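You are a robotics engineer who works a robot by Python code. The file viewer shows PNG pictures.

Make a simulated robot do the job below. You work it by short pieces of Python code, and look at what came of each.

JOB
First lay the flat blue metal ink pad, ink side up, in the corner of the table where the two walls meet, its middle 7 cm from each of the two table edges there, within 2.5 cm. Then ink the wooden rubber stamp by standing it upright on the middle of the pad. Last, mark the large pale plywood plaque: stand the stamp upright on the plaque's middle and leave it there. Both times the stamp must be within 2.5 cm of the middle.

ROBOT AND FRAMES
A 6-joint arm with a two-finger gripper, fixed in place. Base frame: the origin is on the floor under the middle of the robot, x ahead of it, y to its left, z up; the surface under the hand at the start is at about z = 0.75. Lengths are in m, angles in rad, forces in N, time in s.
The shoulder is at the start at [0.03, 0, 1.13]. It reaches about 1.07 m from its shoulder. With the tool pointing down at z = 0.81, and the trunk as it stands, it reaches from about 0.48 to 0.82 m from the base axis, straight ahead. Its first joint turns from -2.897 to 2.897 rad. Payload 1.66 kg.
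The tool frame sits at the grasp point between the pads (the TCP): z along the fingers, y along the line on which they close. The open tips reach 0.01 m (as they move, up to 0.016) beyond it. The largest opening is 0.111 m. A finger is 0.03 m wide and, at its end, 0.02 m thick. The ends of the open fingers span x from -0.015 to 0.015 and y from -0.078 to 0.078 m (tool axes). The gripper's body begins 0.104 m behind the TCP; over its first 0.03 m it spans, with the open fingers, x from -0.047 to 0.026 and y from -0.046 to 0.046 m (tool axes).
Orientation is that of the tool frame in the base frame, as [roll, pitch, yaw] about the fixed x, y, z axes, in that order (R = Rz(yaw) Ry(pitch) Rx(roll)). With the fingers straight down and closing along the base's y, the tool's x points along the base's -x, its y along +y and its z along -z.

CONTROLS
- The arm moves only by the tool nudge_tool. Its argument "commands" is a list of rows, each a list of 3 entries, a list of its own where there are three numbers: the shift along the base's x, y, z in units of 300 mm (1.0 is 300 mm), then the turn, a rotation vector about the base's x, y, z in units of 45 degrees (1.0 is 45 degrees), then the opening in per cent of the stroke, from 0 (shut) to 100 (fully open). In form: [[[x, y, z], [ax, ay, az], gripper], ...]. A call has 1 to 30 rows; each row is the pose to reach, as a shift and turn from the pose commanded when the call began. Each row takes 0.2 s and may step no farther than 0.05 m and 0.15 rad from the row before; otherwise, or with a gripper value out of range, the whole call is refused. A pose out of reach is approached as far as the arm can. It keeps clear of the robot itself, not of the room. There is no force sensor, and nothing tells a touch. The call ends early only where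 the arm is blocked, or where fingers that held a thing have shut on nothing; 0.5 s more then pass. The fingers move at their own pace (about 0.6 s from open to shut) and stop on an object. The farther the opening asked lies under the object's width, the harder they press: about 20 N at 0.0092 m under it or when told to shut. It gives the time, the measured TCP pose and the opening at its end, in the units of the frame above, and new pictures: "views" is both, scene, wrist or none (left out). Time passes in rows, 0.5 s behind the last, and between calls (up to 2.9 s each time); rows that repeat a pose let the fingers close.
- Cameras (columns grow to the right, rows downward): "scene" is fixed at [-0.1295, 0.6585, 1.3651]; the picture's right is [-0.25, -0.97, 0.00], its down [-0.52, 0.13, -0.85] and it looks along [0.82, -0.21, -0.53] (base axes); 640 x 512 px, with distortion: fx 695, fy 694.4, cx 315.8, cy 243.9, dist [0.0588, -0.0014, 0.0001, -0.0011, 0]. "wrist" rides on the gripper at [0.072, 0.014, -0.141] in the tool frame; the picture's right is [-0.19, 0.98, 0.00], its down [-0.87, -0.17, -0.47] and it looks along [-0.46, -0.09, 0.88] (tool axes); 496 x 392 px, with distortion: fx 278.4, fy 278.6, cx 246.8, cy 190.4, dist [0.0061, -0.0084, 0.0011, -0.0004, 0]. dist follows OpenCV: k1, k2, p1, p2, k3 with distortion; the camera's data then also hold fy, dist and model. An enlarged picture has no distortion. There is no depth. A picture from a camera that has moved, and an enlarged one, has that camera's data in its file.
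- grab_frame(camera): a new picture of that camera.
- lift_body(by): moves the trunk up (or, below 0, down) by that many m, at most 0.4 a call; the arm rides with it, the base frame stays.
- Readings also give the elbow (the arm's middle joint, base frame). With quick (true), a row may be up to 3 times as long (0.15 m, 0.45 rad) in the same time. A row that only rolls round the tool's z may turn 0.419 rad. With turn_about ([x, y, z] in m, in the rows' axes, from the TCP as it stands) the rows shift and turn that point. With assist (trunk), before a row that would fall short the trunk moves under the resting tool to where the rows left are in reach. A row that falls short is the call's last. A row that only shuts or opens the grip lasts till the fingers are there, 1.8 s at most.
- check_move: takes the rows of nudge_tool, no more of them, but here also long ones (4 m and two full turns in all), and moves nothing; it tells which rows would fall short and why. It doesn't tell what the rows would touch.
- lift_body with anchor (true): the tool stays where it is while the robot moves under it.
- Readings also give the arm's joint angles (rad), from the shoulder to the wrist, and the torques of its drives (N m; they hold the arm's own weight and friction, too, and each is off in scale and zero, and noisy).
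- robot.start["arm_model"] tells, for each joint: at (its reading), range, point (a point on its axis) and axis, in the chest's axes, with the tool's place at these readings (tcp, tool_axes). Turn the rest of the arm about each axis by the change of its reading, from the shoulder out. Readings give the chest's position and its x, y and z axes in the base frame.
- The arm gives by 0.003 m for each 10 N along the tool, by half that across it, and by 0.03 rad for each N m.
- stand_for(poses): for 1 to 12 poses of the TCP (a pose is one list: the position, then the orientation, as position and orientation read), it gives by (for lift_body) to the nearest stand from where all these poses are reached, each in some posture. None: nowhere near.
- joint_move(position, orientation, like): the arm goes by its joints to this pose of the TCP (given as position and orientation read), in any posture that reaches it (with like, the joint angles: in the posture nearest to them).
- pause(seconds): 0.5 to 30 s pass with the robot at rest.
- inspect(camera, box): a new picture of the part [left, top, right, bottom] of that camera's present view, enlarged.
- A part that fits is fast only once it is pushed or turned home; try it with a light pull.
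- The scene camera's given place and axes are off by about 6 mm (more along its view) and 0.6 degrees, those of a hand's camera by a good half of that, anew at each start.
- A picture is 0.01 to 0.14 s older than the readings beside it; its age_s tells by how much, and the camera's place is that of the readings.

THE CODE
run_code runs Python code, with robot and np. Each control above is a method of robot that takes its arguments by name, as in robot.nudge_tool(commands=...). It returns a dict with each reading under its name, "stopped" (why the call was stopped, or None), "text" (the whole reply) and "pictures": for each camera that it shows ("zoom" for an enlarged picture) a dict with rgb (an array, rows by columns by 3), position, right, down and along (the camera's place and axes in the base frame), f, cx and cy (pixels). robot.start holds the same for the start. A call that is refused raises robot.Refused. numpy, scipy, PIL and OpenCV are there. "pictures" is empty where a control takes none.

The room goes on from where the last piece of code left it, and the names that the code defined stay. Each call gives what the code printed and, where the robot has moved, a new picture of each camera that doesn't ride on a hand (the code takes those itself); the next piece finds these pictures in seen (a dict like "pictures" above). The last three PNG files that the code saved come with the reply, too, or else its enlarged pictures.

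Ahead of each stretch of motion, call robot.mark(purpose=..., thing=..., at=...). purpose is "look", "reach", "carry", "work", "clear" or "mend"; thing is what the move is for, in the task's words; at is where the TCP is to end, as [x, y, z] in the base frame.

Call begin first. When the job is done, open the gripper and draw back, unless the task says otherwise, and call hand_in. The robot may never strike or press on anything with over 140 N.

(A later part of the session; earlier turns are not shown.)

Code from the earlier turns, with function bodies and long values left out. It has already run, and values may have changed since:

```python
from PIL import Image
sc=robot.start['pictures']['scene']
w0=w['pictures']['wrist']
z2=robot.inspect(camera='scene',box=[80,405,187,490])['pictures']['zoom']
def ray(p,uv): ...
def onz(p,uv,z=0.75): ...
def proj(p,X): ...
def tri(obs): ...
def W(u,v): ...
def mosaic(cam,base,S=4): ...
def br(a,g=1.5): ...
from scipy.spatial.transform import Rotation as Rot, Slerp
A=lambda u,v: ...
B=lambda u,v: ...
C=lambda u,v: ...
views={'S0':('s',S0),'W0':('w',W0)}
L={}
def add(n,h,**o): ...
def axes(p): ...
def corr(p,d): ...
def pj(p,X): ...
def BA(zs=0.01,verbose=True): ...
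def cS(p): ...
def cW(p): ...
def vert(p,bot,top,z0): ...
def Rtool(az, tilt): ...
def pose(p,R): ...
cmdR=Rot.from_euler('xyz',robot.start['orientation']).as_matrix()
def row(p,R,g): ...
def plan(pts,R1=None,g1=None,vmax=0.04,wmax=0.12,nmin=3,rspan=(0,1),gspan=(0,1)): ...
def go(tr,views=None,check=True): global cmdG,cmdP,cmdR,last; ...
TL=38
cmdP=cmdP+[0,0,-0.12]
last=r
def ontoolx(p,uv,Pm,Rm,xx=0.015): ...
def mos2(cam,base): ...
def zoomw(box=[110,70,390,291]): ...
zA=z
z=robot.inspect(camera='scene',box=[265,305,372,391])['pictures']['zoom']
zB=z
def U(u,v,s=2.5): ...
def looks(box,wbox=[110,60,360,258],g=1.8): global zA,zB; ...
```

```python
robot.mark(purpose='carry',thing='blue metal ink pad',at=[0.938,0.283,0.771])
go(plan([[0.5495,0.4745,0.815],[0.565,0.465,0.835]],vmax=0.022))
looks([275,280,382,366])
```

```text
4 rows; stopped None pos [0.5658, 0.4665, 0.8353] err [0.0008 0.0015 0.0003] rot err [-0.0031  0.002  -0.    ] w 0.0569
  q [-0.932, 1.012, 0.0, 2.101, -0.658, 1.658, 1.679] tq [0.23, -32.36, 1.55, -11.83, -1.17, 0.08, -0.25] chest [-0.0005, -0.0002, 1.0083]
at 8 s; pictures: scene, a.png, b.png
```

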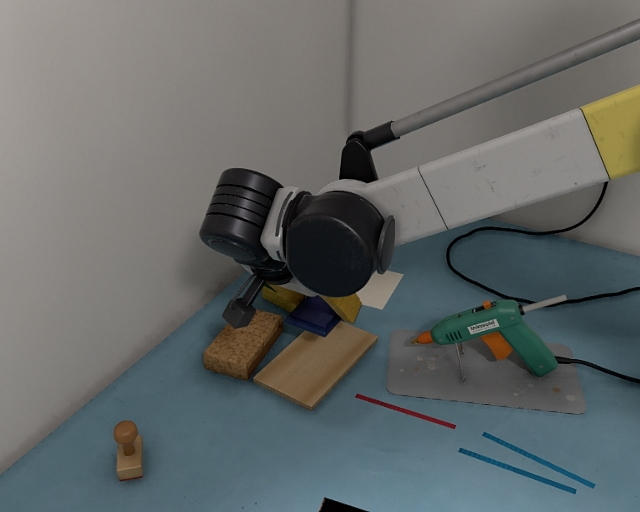

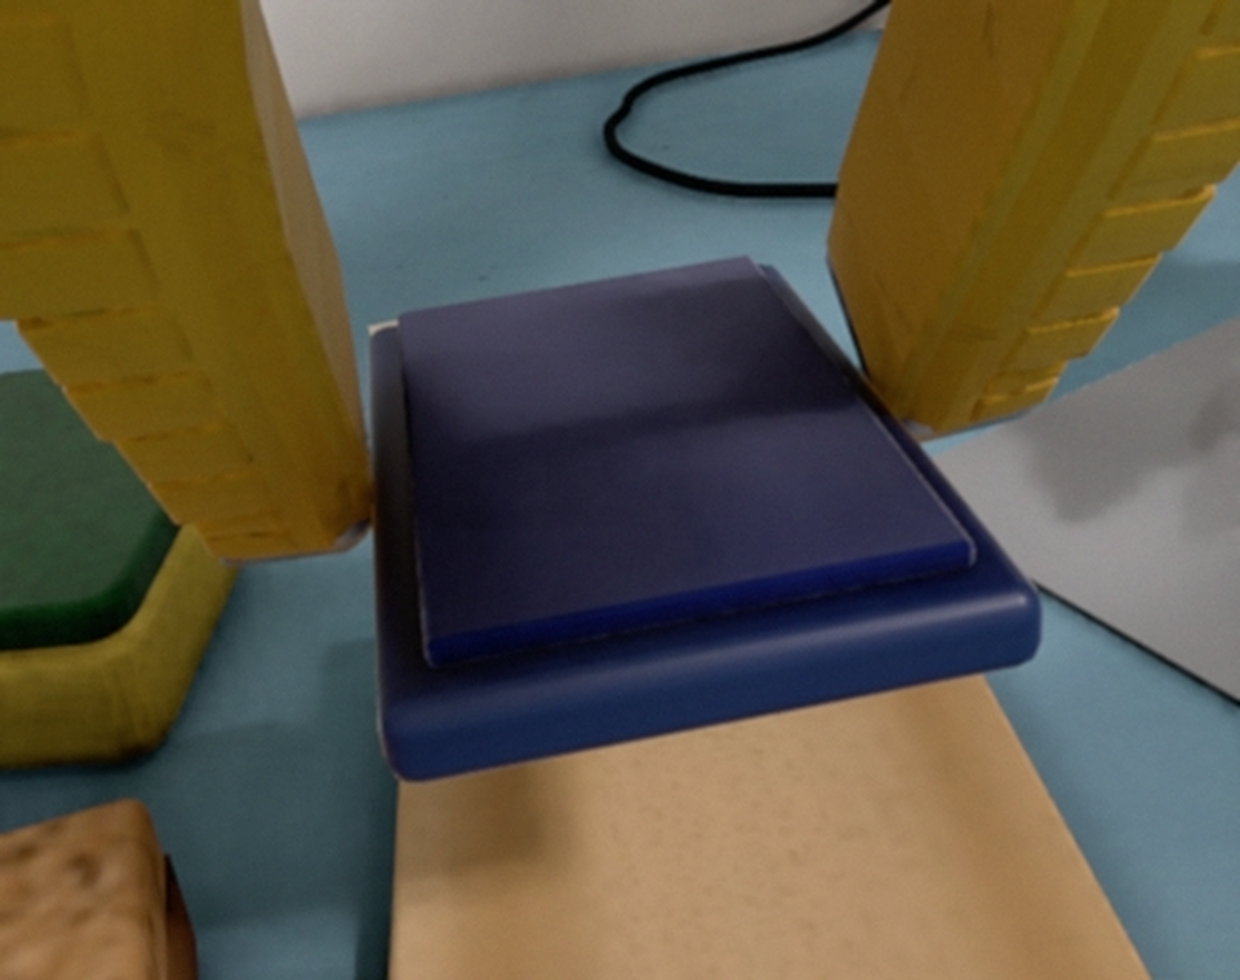

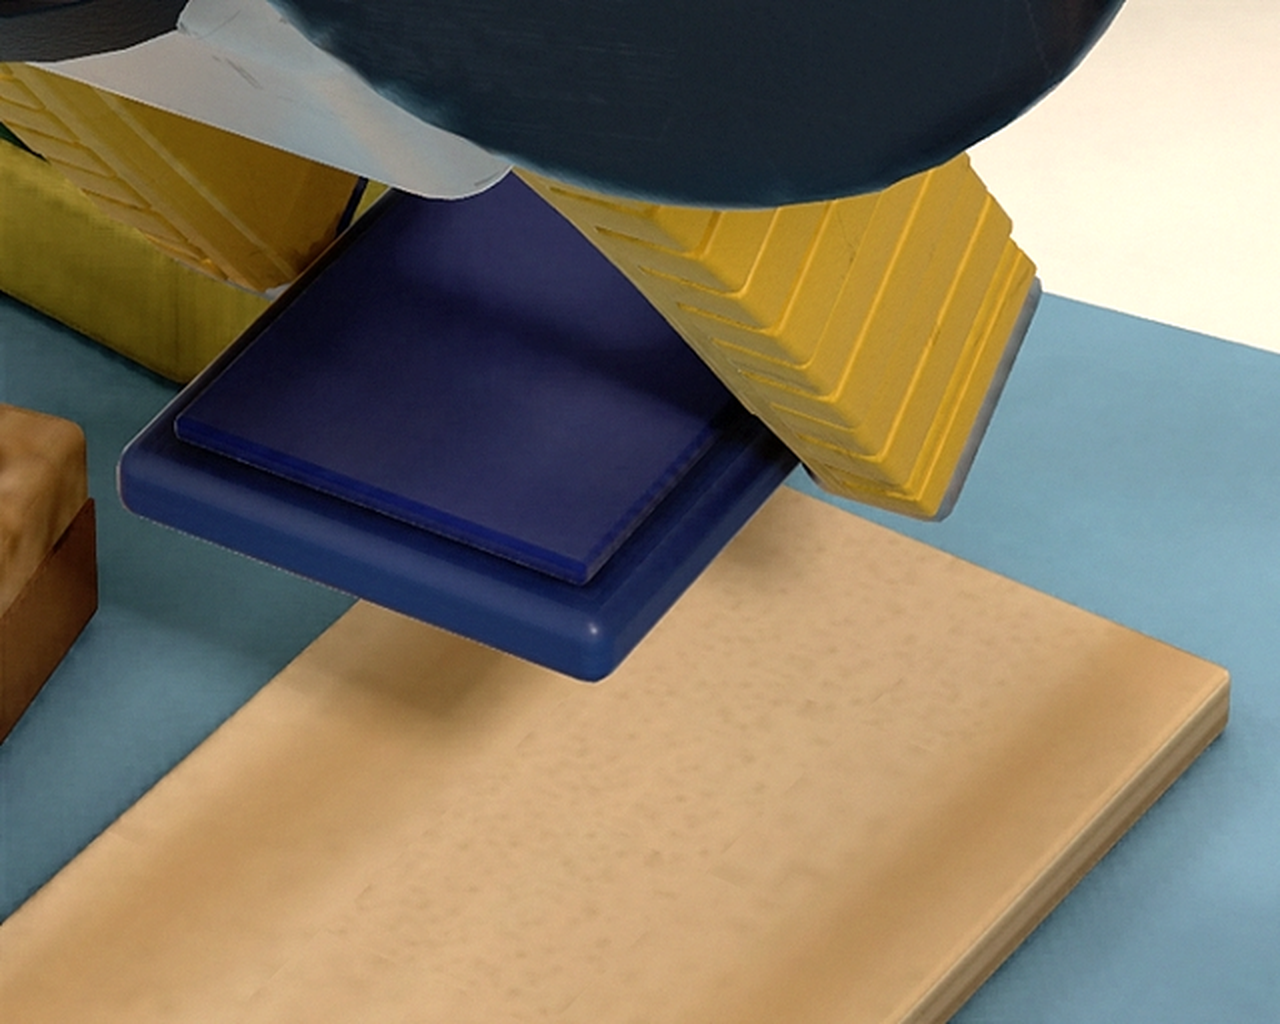

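```python
Rc=Rtool(13,TL)
print(robot.check_move(commands=[row([0.934,0.283,0.795],Rc,42),row([0.940,0.283,0.770],Rc,42)])['text'])
go(plan([[0.74,0.35,0.845],[0.91,0.283,0.83],[0.935,0.283,0.795]],Rc,vmax=0.036,rspan=(0,0.9)))
W2=mosaic('wrist',w0);R2_=last
Image.fromarray(br(W2['rgb'])).save('W2.png')
zB=robot.inspect(camera='scene',box=[300,160,407,246])['pictures']['zoom'];Image.fromarray(br(zB['rgb'],2)).resize((1280,1024),Image.LANCZOS).save('b.png')
```

```text
every row is in reach
16 rows; stopped None pos [0.9352, 0.2833, 0.7932] err [ 0.0002  0.0003 -0.0018] rot err [ 0.0033 -0.0052  0.0053] w 0.0569
  q [-0.318, 1.339, 0.0, 1.88, -0.066, 0.904, 0.108] tq [0.24, -38.62, 1.49, -14.0, -0.22, -1.25, -0.27] chest [-0.0004, -0.0003, 1.0083]
at 12 s; pictures: scene, W2.png, b.png
```

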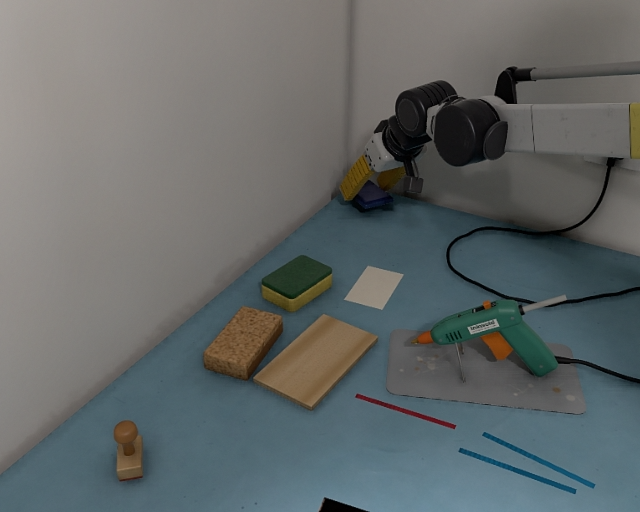

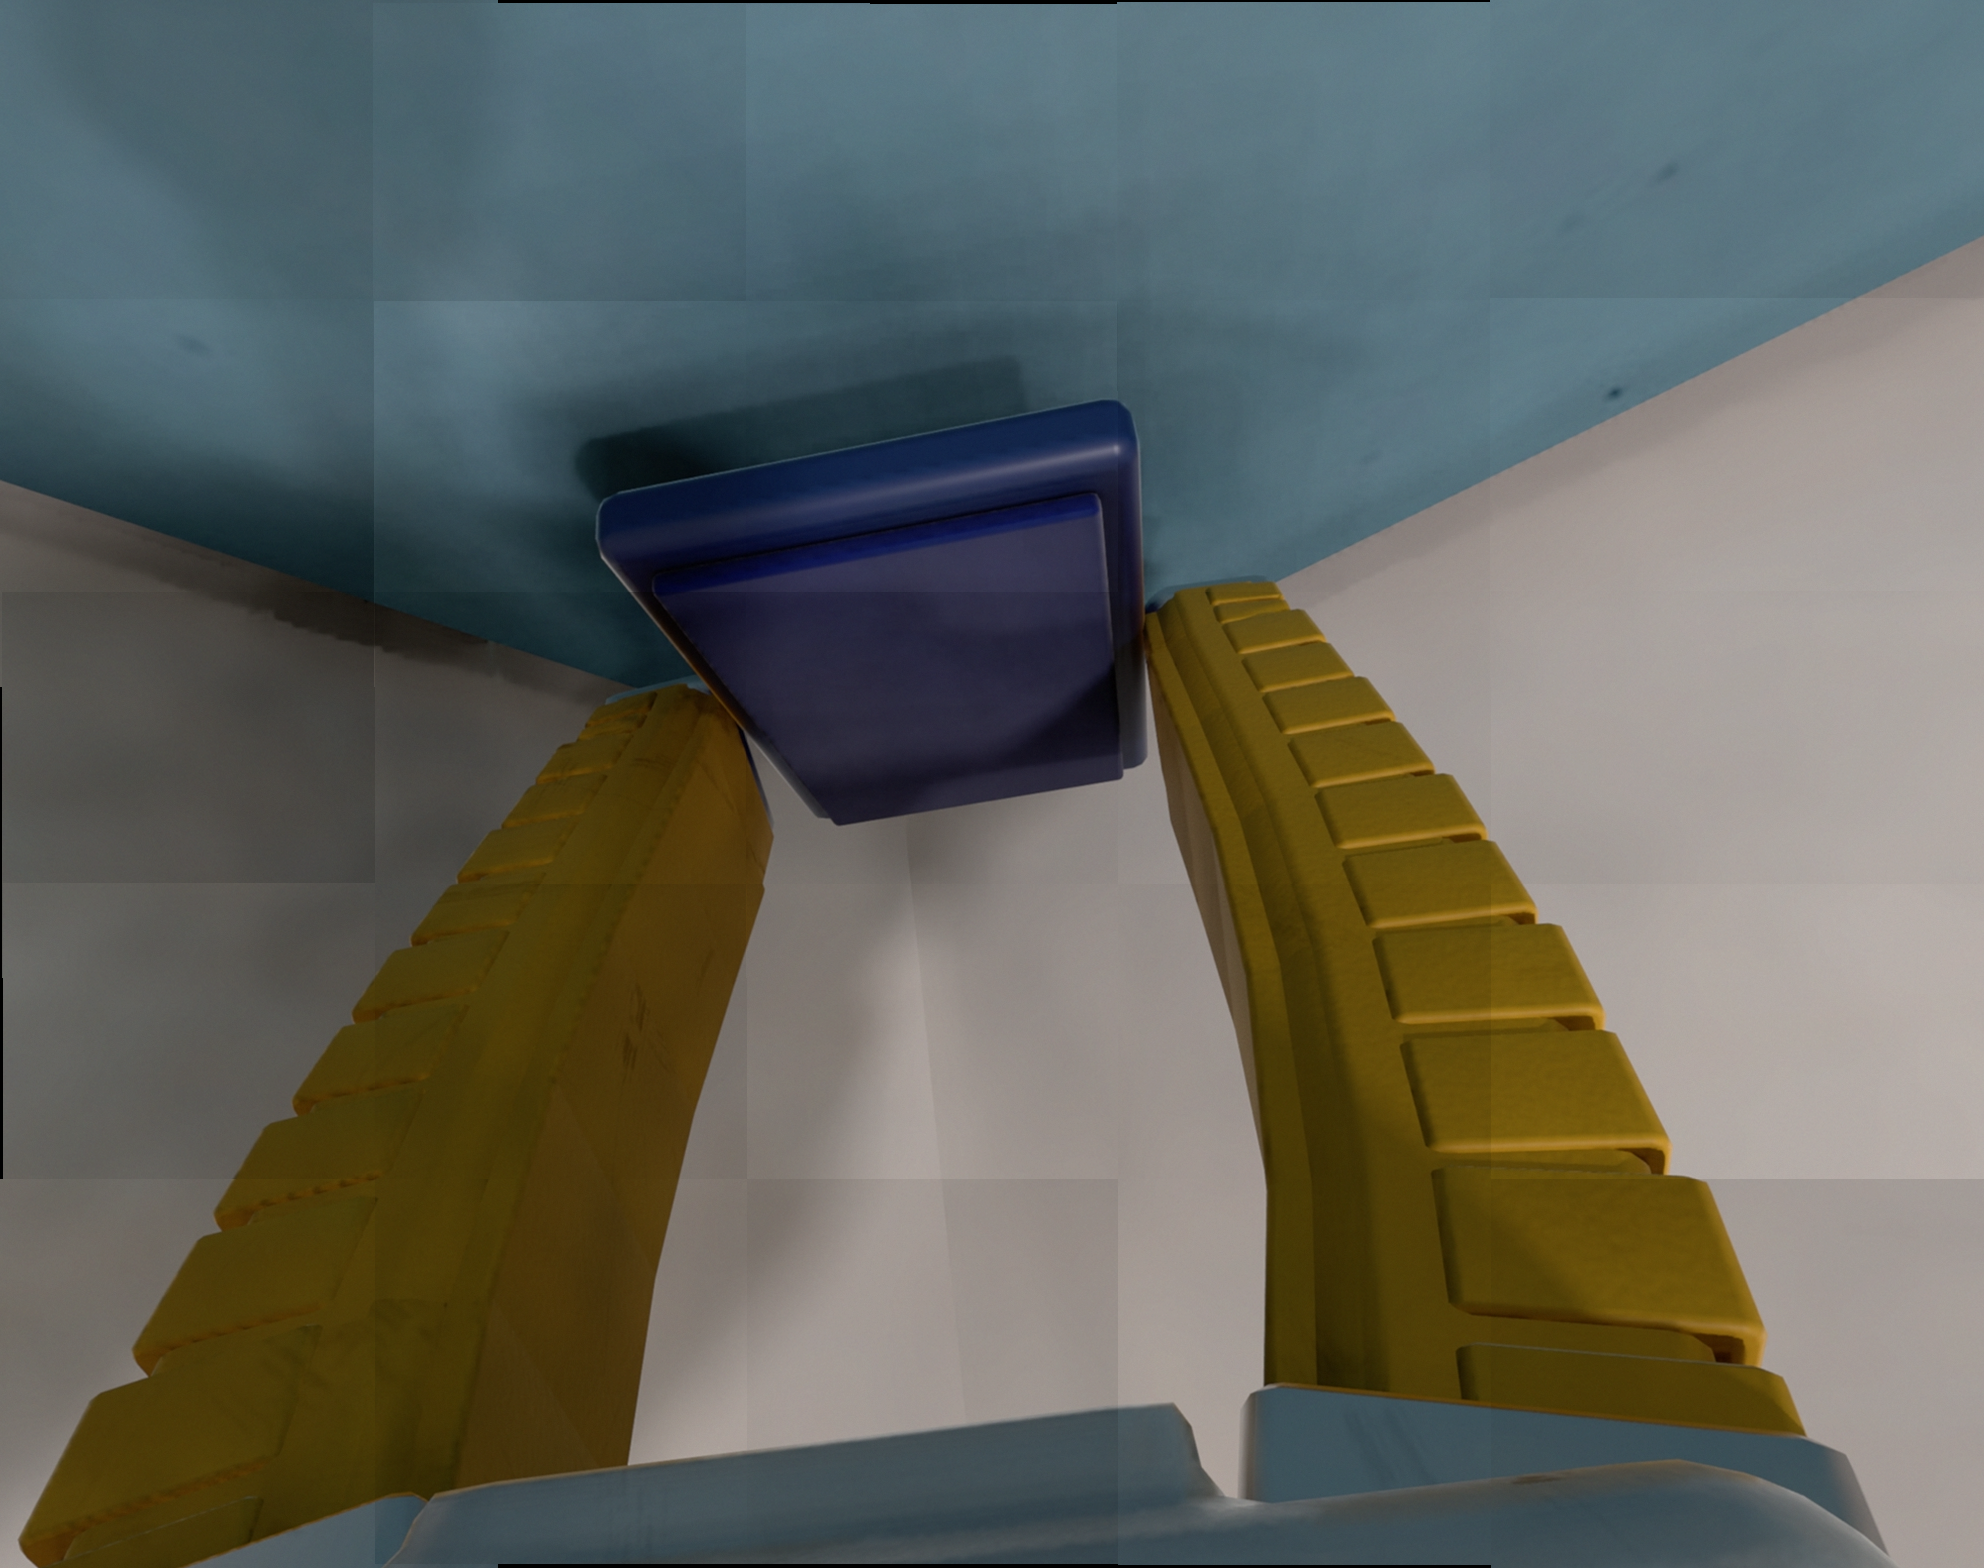

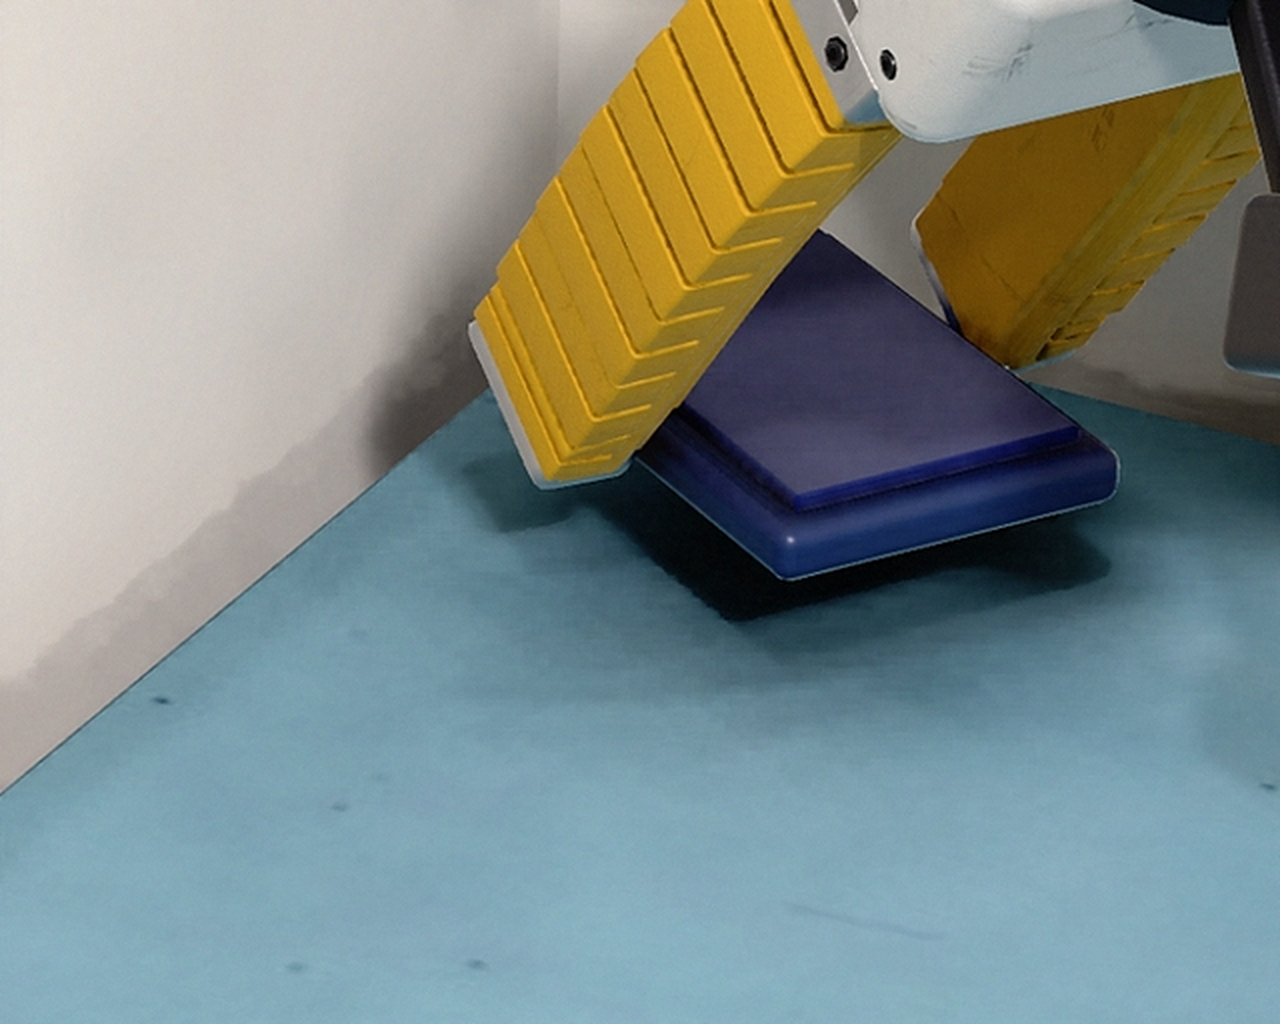

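```python
views['W2']=('w',W2);views['S2']=('s',zB)
add('sp1',0.,S0=B(555,277),W2=(1614,393));add('sp2',0.,S0=B(614,313),W2=(1665,173));add('sp3',0.,S0=B(927,306),W2=(193,345))
add('ik1',None,S2=W(797,495),W2=(1099,513));add('ik2',None,S2=W(1077,425),W2=(657,597));add('ik3',None,S2=W(820,230),W2=(836,825))
def isect(a,b,c,d):
    h=lambda p:np.r_[p,1.];v=np.cross(np.cross(h(a),h(b)),np.cross(h(c),h(d)));return v[:2]/v[2]
add('corner',0.,S0=B(708,135),W2=tuple(isect((0,480),(630,686),(1983,236),(1280,581))))
x,cs,X=BA(verbose=False);zt=x[12];Sc=cs['S0'];Wc=cs['W2']
for n in ('sp1','sp2','sp3','ik1','ik2','ik3','corner','plqR','plqF'):print(n,X[n],{k:np.round(pj(cs[k],X[n])-uv,1).tolist() for k,uv in L[n][1].items()})
K=X['corner'];eL=onz(Sc,B(0,723),zt)-K;eR=onz(Sc,C(1498,1053),zt)-K;eL/=np.linalg.norm(eL);eR/=np.linalg.norm(eR)
pc=(X['ik1']+X['ik3'])/2;T=K+.07*(eL+eR)
print(eL,eR,'pad',pc,'dists',(pc-K)@eL,(pc-K)@eR,'target',T)
```

```text
cost 200.65769660951665 scene [0.0006 0.0022 0.0058 0.0082 0.0084 0.0027] wrist [ 0.0049 -0.0027  0.0068 -0.0005 -0.0002  0.0034] z 0.7489062985324869 0.002399339139293701
[[ 0.      0.0001 -0.0008  0.0003 -0.0002  0.0002]
 [-0.0001  0.0003  0.0005 -0.0003  0.0001 -0.0003]
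 [ 0.0004 -0.0007  0.0003 -0.0001  0.0001  0.0004]]
sp1 [0.9168 0.3857 0.749 ] {'S0': [-0.3, -0.1], 'W2': [-0.1, -0.1]}
sp2 [0.8799 0.3687 0.7489] {'S0': [-0.3, -0.5], 'W2': [-0.1, -0.1]}
sp3 [0.8989 0.1988 0.7488] {'S0': [35.4, -61.0], 'W2': [0.5, -0.4]}
ik1 [0.8893 0.2964 0.7859] {'S2': [0.2, 0.5], 'W2': [0.0, 0.2]}
ik2 [0.8963 0.2506 0.7882] {'S2': [-0.2, -0.4], 'W2': [-0.1, -0.2]}
ik3 [0.9713 0.2656 0.7857] {'S2': [-0.3, 1.5], 'W2': [-0.2, 0.7]}
corner [1.0336 0.2781 0.7489] {'S0': [-0.3, 0.3], 'W2': [-0.2, 0.0]}
plqR [0.5674 0.3861 0.758 ] {'S0': [0.0, -0.0], 'W1': [-0.0, -0.0]}
plqF [0.6351 0.4442 0.7572] {'S0': [-0.1, -0.5], 'W1': [-0.2, -0.3]}
[-0.7062  0.708  -0.0001] [-0.7033 -0.7108 -0.0001] pad [0.9303 0.281  0.7858] dists 0.07499506891285346 0.0705810307215995 target [0.9349 0.2779 0.7489]
at 12 s; pictures: none, as the robot has not moved
```

```python
del L['sp3']
x,cs,X=BA(verbose=False);zt=x[12];Sc=cs['S0'];Wc=cs['W2']
for n in ('sp1','sp2','ik1','ik2','ik3','corner','plqR','plqF'):print(n,X[n],{k:np.round(pj(cs[k],X[n])-uv,1).tolist() for k,uv in L[n][1].items()})
K=X['corner'];eL=onz(Sc,B(0,723),zt)-K;eR=onz(Sc,C(1498,1053),zt)-K;eL/=np.linalg.norm(eL);eR/=np.linalg.norm(eR)
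pc=(X['ik1']+X['ik3'])/2;T=K+.07*(eL+eR)
print(eL,eR,'pad',pc,'dists',(pc-K)@eL,(pc-K)@eR,'target',T,'height of ink top',pc[2]-zt)
```

```text
cost 11.414022692205148 scene [0.0014 0.0021 0.0043 0.008  0.0069 0.0034] wrist [ 0.0048 -0.0024  0.006   0.0008  0.0011  0.0035] z 0.7487525644573668 0.0023285256793015912
[[-0.     -0.     -0.0005  0.0001 -0.0001  0.0002]
 [-0.      0.0001  0.0005 -0.0003 -0.0001  0.0001]
 [ 0.0004 -0.0002  0.0001  0.0002  0.0003 -0.    ]]
sp1 [0.9169 0.3866 0.7488] {'S0': [-0.2, 0.1], 'W2': [-0.1, -0.1]}
sp2 [0.8799 0.3695 0.7487] {'S0': [0.1, -0.0], 'W2': [0.0, 0.0]}
ik1 [0.8907 0.2968 0.7852] {'S2': [0.1, 0.3], 'W2': [0.0, 0.1]}
ik2 [0.9014 0.2493 0.7852] {'S2': [-0.1, -0.1], 'W2': [-0.0, -0.0]}
ik3 [0.9739 0.2656 0.785 ] {'S2': [0.1, -0.2], 'W2': [0.0, -0.1]}
corner [1.0349 0.2783 0.7487] {'S0': [0.5, -0.4], 'W2': [0.3, -0.0]}
plqR [0.5672 0.3868 0.7578] {'S0': [0.0, -0.0], 'W1': [-0.0, -0.0]}
plqF [0.635  0.4449 0.7571] {'S0': [-0.1, -0.5], 'W1': [-0.2, -0.3]}
[-0.7064  0.7078  0.0001] [-0.7057 -0.7085  0.0001] pad [0.9323 0.2812 0.7851] dists 0.07448570742746011 0.07039304978941406 target [0.936  0.2783 0.7487] height of ink top 0.036337194254539296
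at 12 s; pictures: none, as the robot has not moved
```

```python
go(plan([[0.9385,0.280,0.7707]],vmax=0.009))
looks([310,165,417,251],g=2)
```

```text
4 rows; stopped None pos [0.9384, 0.28, 0.77] err [-0.0001  0.     -0.0007] rot err [ 0.0033 -0.0052  0.0053] w 0.0569
  q [-0.312, 1.395, 0.0, 1.89, -0.063, 0.906, 0.103] tq [0.81, -38.01, 1.52, -13.97, -0.05, -1.18, -0.31] chest [-0.0003, -0.0003, 1.0083]
at 13 s; pictures: scene, a.png, b.png
```

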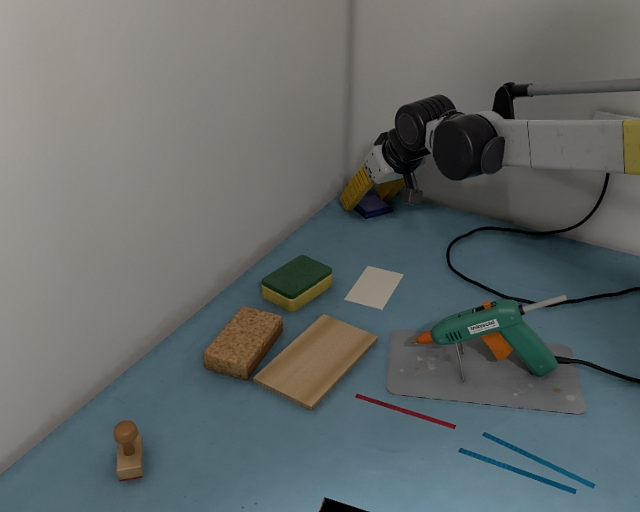

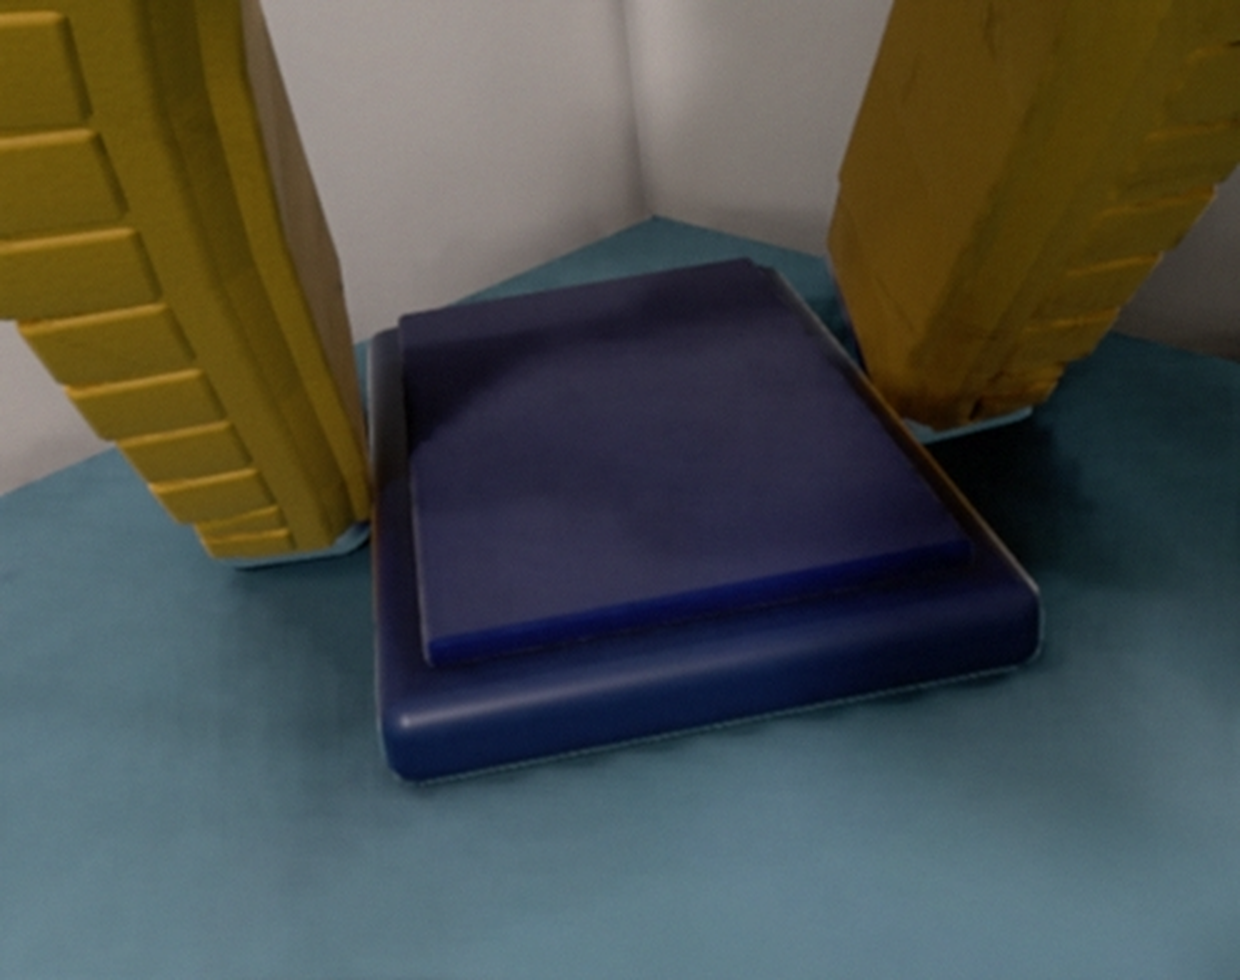

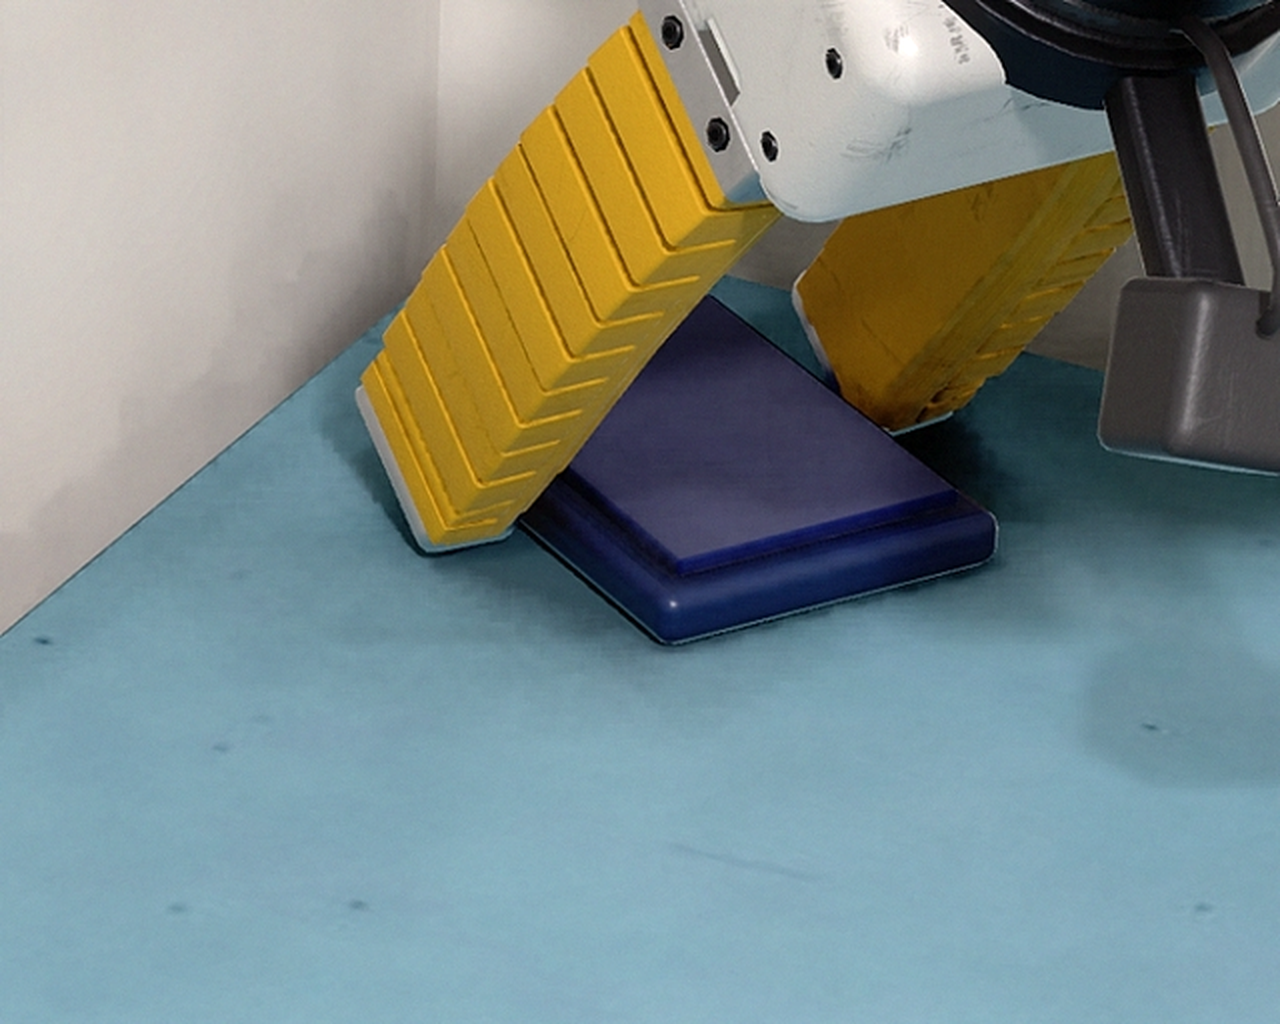

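```python
Z2=cS(z2)
st=np.array([onz(Z2,u,zt+.018) for u in [(219,389),(369,369),(367,182)]]);sC=(st[0]+st[2])/2;d=st[2]-st[1];print(sC,np.degrees(np.arctan2(d[1],d[0])))
o,r=ray(Z2,(272,165));t=((sC-o)[:2]@r[:2])/(r[:2]@r[:2]);knob=o+t*r;print('knob',knob)
Rs=Rtool(-2,TL)
robot.mark(purpose='clear',thing='blue metal ink pad',at=[0.9385,0.280,0.7707])
go([(cmdP,cmdR,64)],check=False)
robot.mark(purpose='reach',thing='wooden rubber stamp',at=[float(v) for v in knob])
pre=knob-0.055*Rs[:,2]
tr=plan([[0.925,0.277,0.84],[0.84,0.30,0.875],[0.50,0.58,0.89],[pre[0]-0.02,pre[1]-0.01,0.875],pre],Rs,55,vmax=0.045,gspan=(0.2,0.8),rspan=(0.1,0.95))
print(np.array([t[0] for t in tr]))
go(tr)
looks([315,170,422,256],wbox=[110,10,360,208],g=2)
```

```text
[0.4385 0.7174 0.7668] -2.324918507146219
knob [0.4385 0.7173 0.7968]
1 rows; stopped None pos [0.9383, 0.28, 0.7701] err [-0.0002  0.     -0.0006] rot err [-0.0067 -0.0044  0.0048] w 0.0715
  q [-0.314, 1.398, 0.0, 1.883, -0.072, 0.909, 0.105] tq [0.88, -38.4, 1.53, -14.03, -0.16, -1.1, -0.3] chest [-0.0005, -0.0003, 1.0083]
[[0.9378 0.2799 0.7743]
 [0.9353 0.2795 0.7848]
 [0.9299 0.2794 0.8021]
 [0.919  0.2804 0.825 ]
 [0.8976 0.2846 0.849 ]
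 [0.8631 0.2968 0.8635]
 [0.8265 0.3193 0.8701]
 [0.7912 0.3444 0.8743]
 [0.7566 0.3706 0.8774]
 [0.7224 0.3974 0.8798]
 [0.6886 0.4247 0.8816]
 [0.655  0.4524 0.8831]
 [0.6216 0.4802 0.8844]
 [0.5884 0.5083 0.8854]
 [0.5555 0.5368 0.8861]
 [0.523  0.5656 0.8862]
 [0.491  0.5951 0.8858]
 [0.4599 0.6255 0.8843]
 [0.4331 0.6548 0.881 ]
 [0.4133 0.6799 0.8748]
 [0.4018 0.7001 0.8649]
 [0.3999 0.7127 0.8524]
 [0.403  0.7175 0.8432]
 [0.4047 0.7185 0.8402]]
24 rows; stopped None pos [0.4043, 0.72, 0.8379] err [-0.0004  0.0015 -0.0023] rot err [-0.0045 -0.0016  0.0059] w 0.0618
  q [-1.274, 1.133, 0.0, 1.965, -0.649, 1.412, 1.358] tq [0.95, -35.73, 1.47, -12.78, -0.93, -0.38, -0.33] chest [-0.0005, -0.0002, 1.0083]
at 19 s; pictures: scene, a.png, b.png
```

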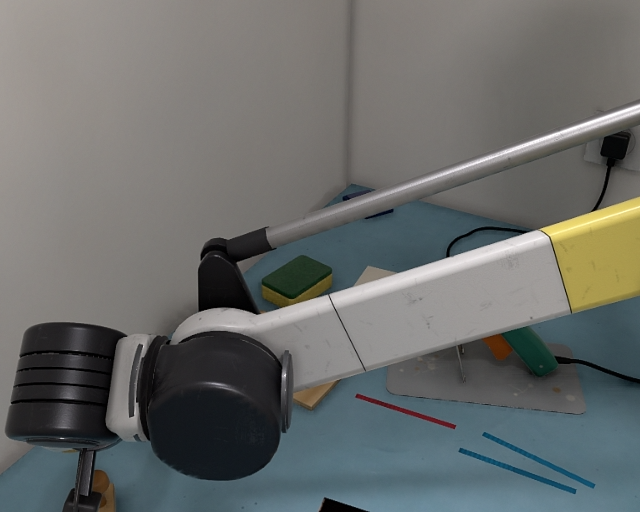

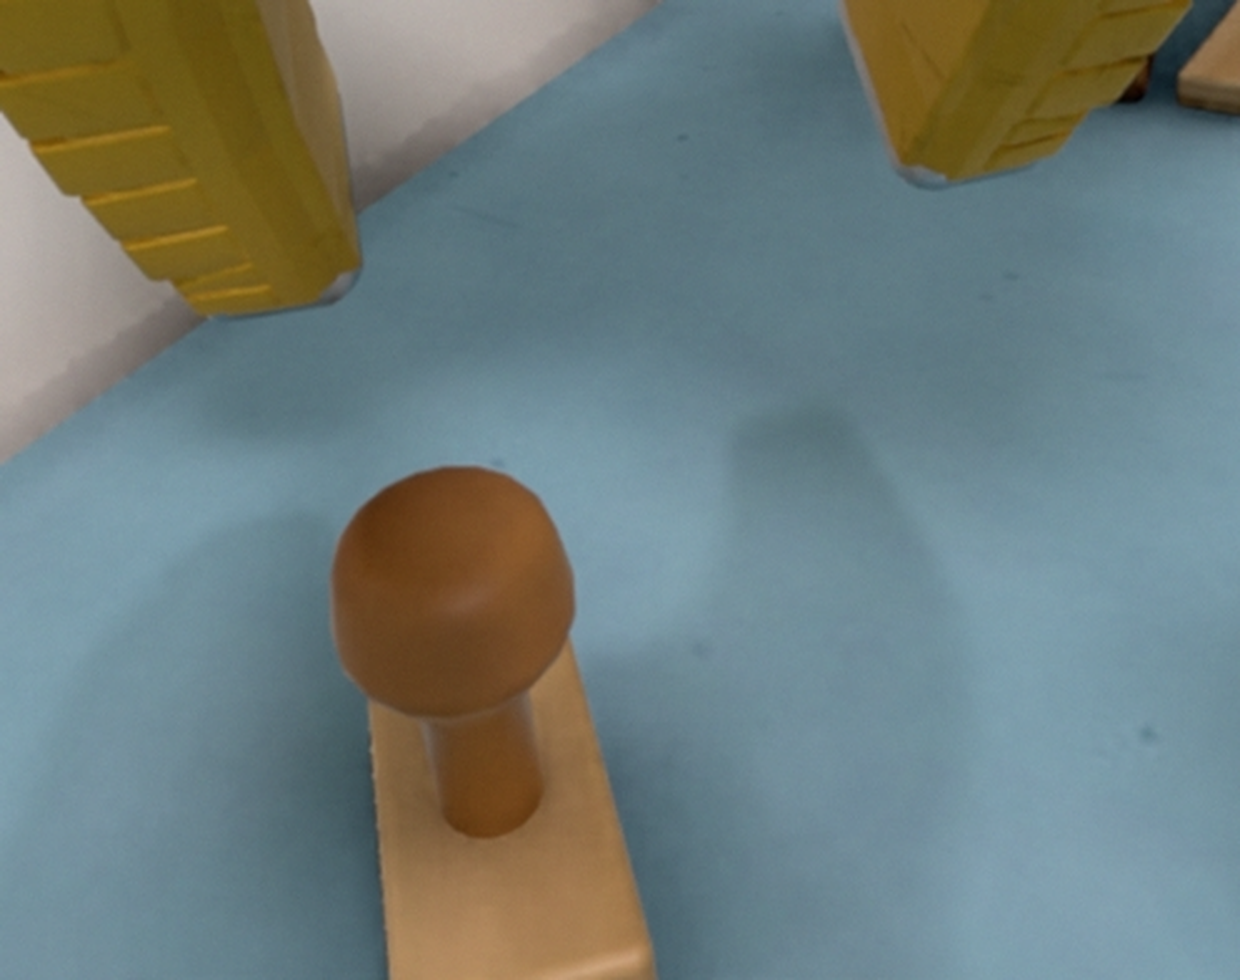

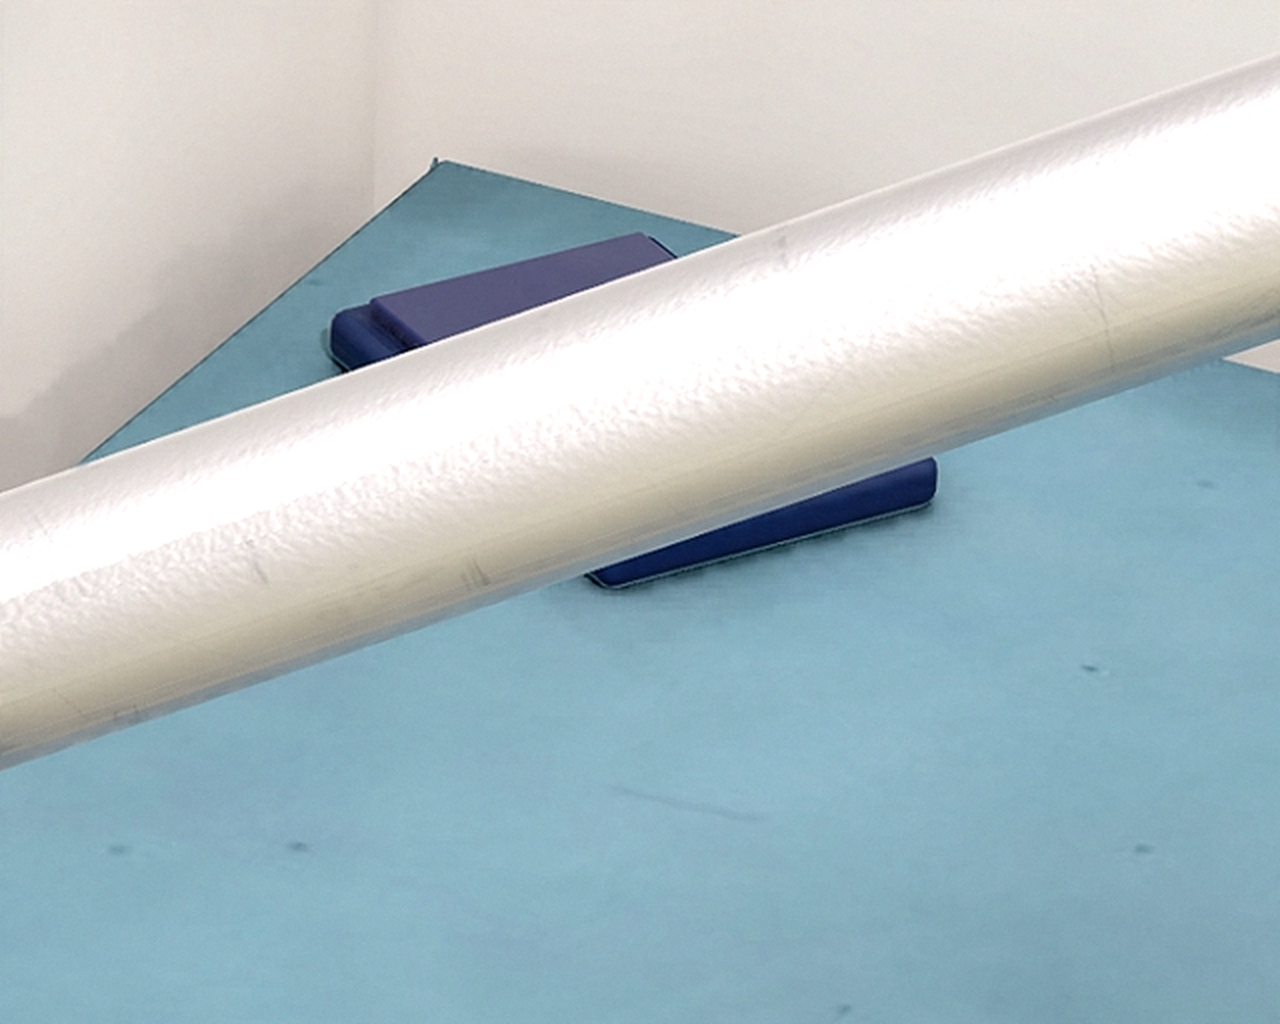

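```python
za=cW(zA);o,r=ray(za,U(454,592))
print('by height',onz(za,U(454,592),knob[2]))
a=ray(za,U(332,600))[1];b=ray(za,U(576,590))[1];dist=0.012/np.sin(np.arccos(a@b)/2);print('by size',o+dist*r)
print('neck foot',onz(za,U(491,797),zt+.018),'block corner',onz(za,U(650,950),zt+.018),st[1])
print(tri([(za,U(454,592)),(Z2,(272,165))]))
Rm=Rot.from_euler('xyz',last['orientation']).as_matrix();Pm=np.array(last['position'])
f1=ontoolx(za,U(360,268),Pm,Rm);f2=ontoolx(za,U(900,168),Pm,Rm);print(f1,f2,'knob in tool',Rm.T@(o+dist*r-Pm))
zb=cS(zB);print(onz(zb,W(643,232),zt+.012),onz(zb,W(372,300),zt+.012))
```

```text
by height [0.379  0.7459 0.7968]
by size [0.3734 0.7457 0.8021]
neck foot [0.3785 0.7462 0.7668] block corner [0.3569 0.733  0.7668] [0.415  0.7053 0.7668]
(array([0.9604, 0.7688, 0.2635]), [np.float64(0.01056222098920083), np.float64(0.010562220989201045)])
[ 0.015   0.0291 -0.0008] [ 0.015  -0.0291 -0.0012] knob in tool [0.0469 0.025  0.0085]
[0.9793 0.2626 0.7608] [0.9679 0.3108 0.7608]
at 19 s; pictures: none, as the robot has not moved
```

```python
W3=mosaic('wrist',w0);R3_=last
Image.fromarray(br(W3['rgb'])).save('W3.png')
zS=robot.inspect(camera='scene',box=[50,426,157,512])['pictures']['zoom'];Image.fromarray(br(zS['rgb'],1.8)).resize((1280,1024),Image.LANCZOS).save('b.png')
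s=robot.grab_frame(camera='scene')['pictures']['scene'];Image.fromarray(np.hstack([br(sc['rgb']),br(s['rgb'])])).save('c.png')
```

```text
at 19 s; pictures: W3.png, b.png, c.png
```

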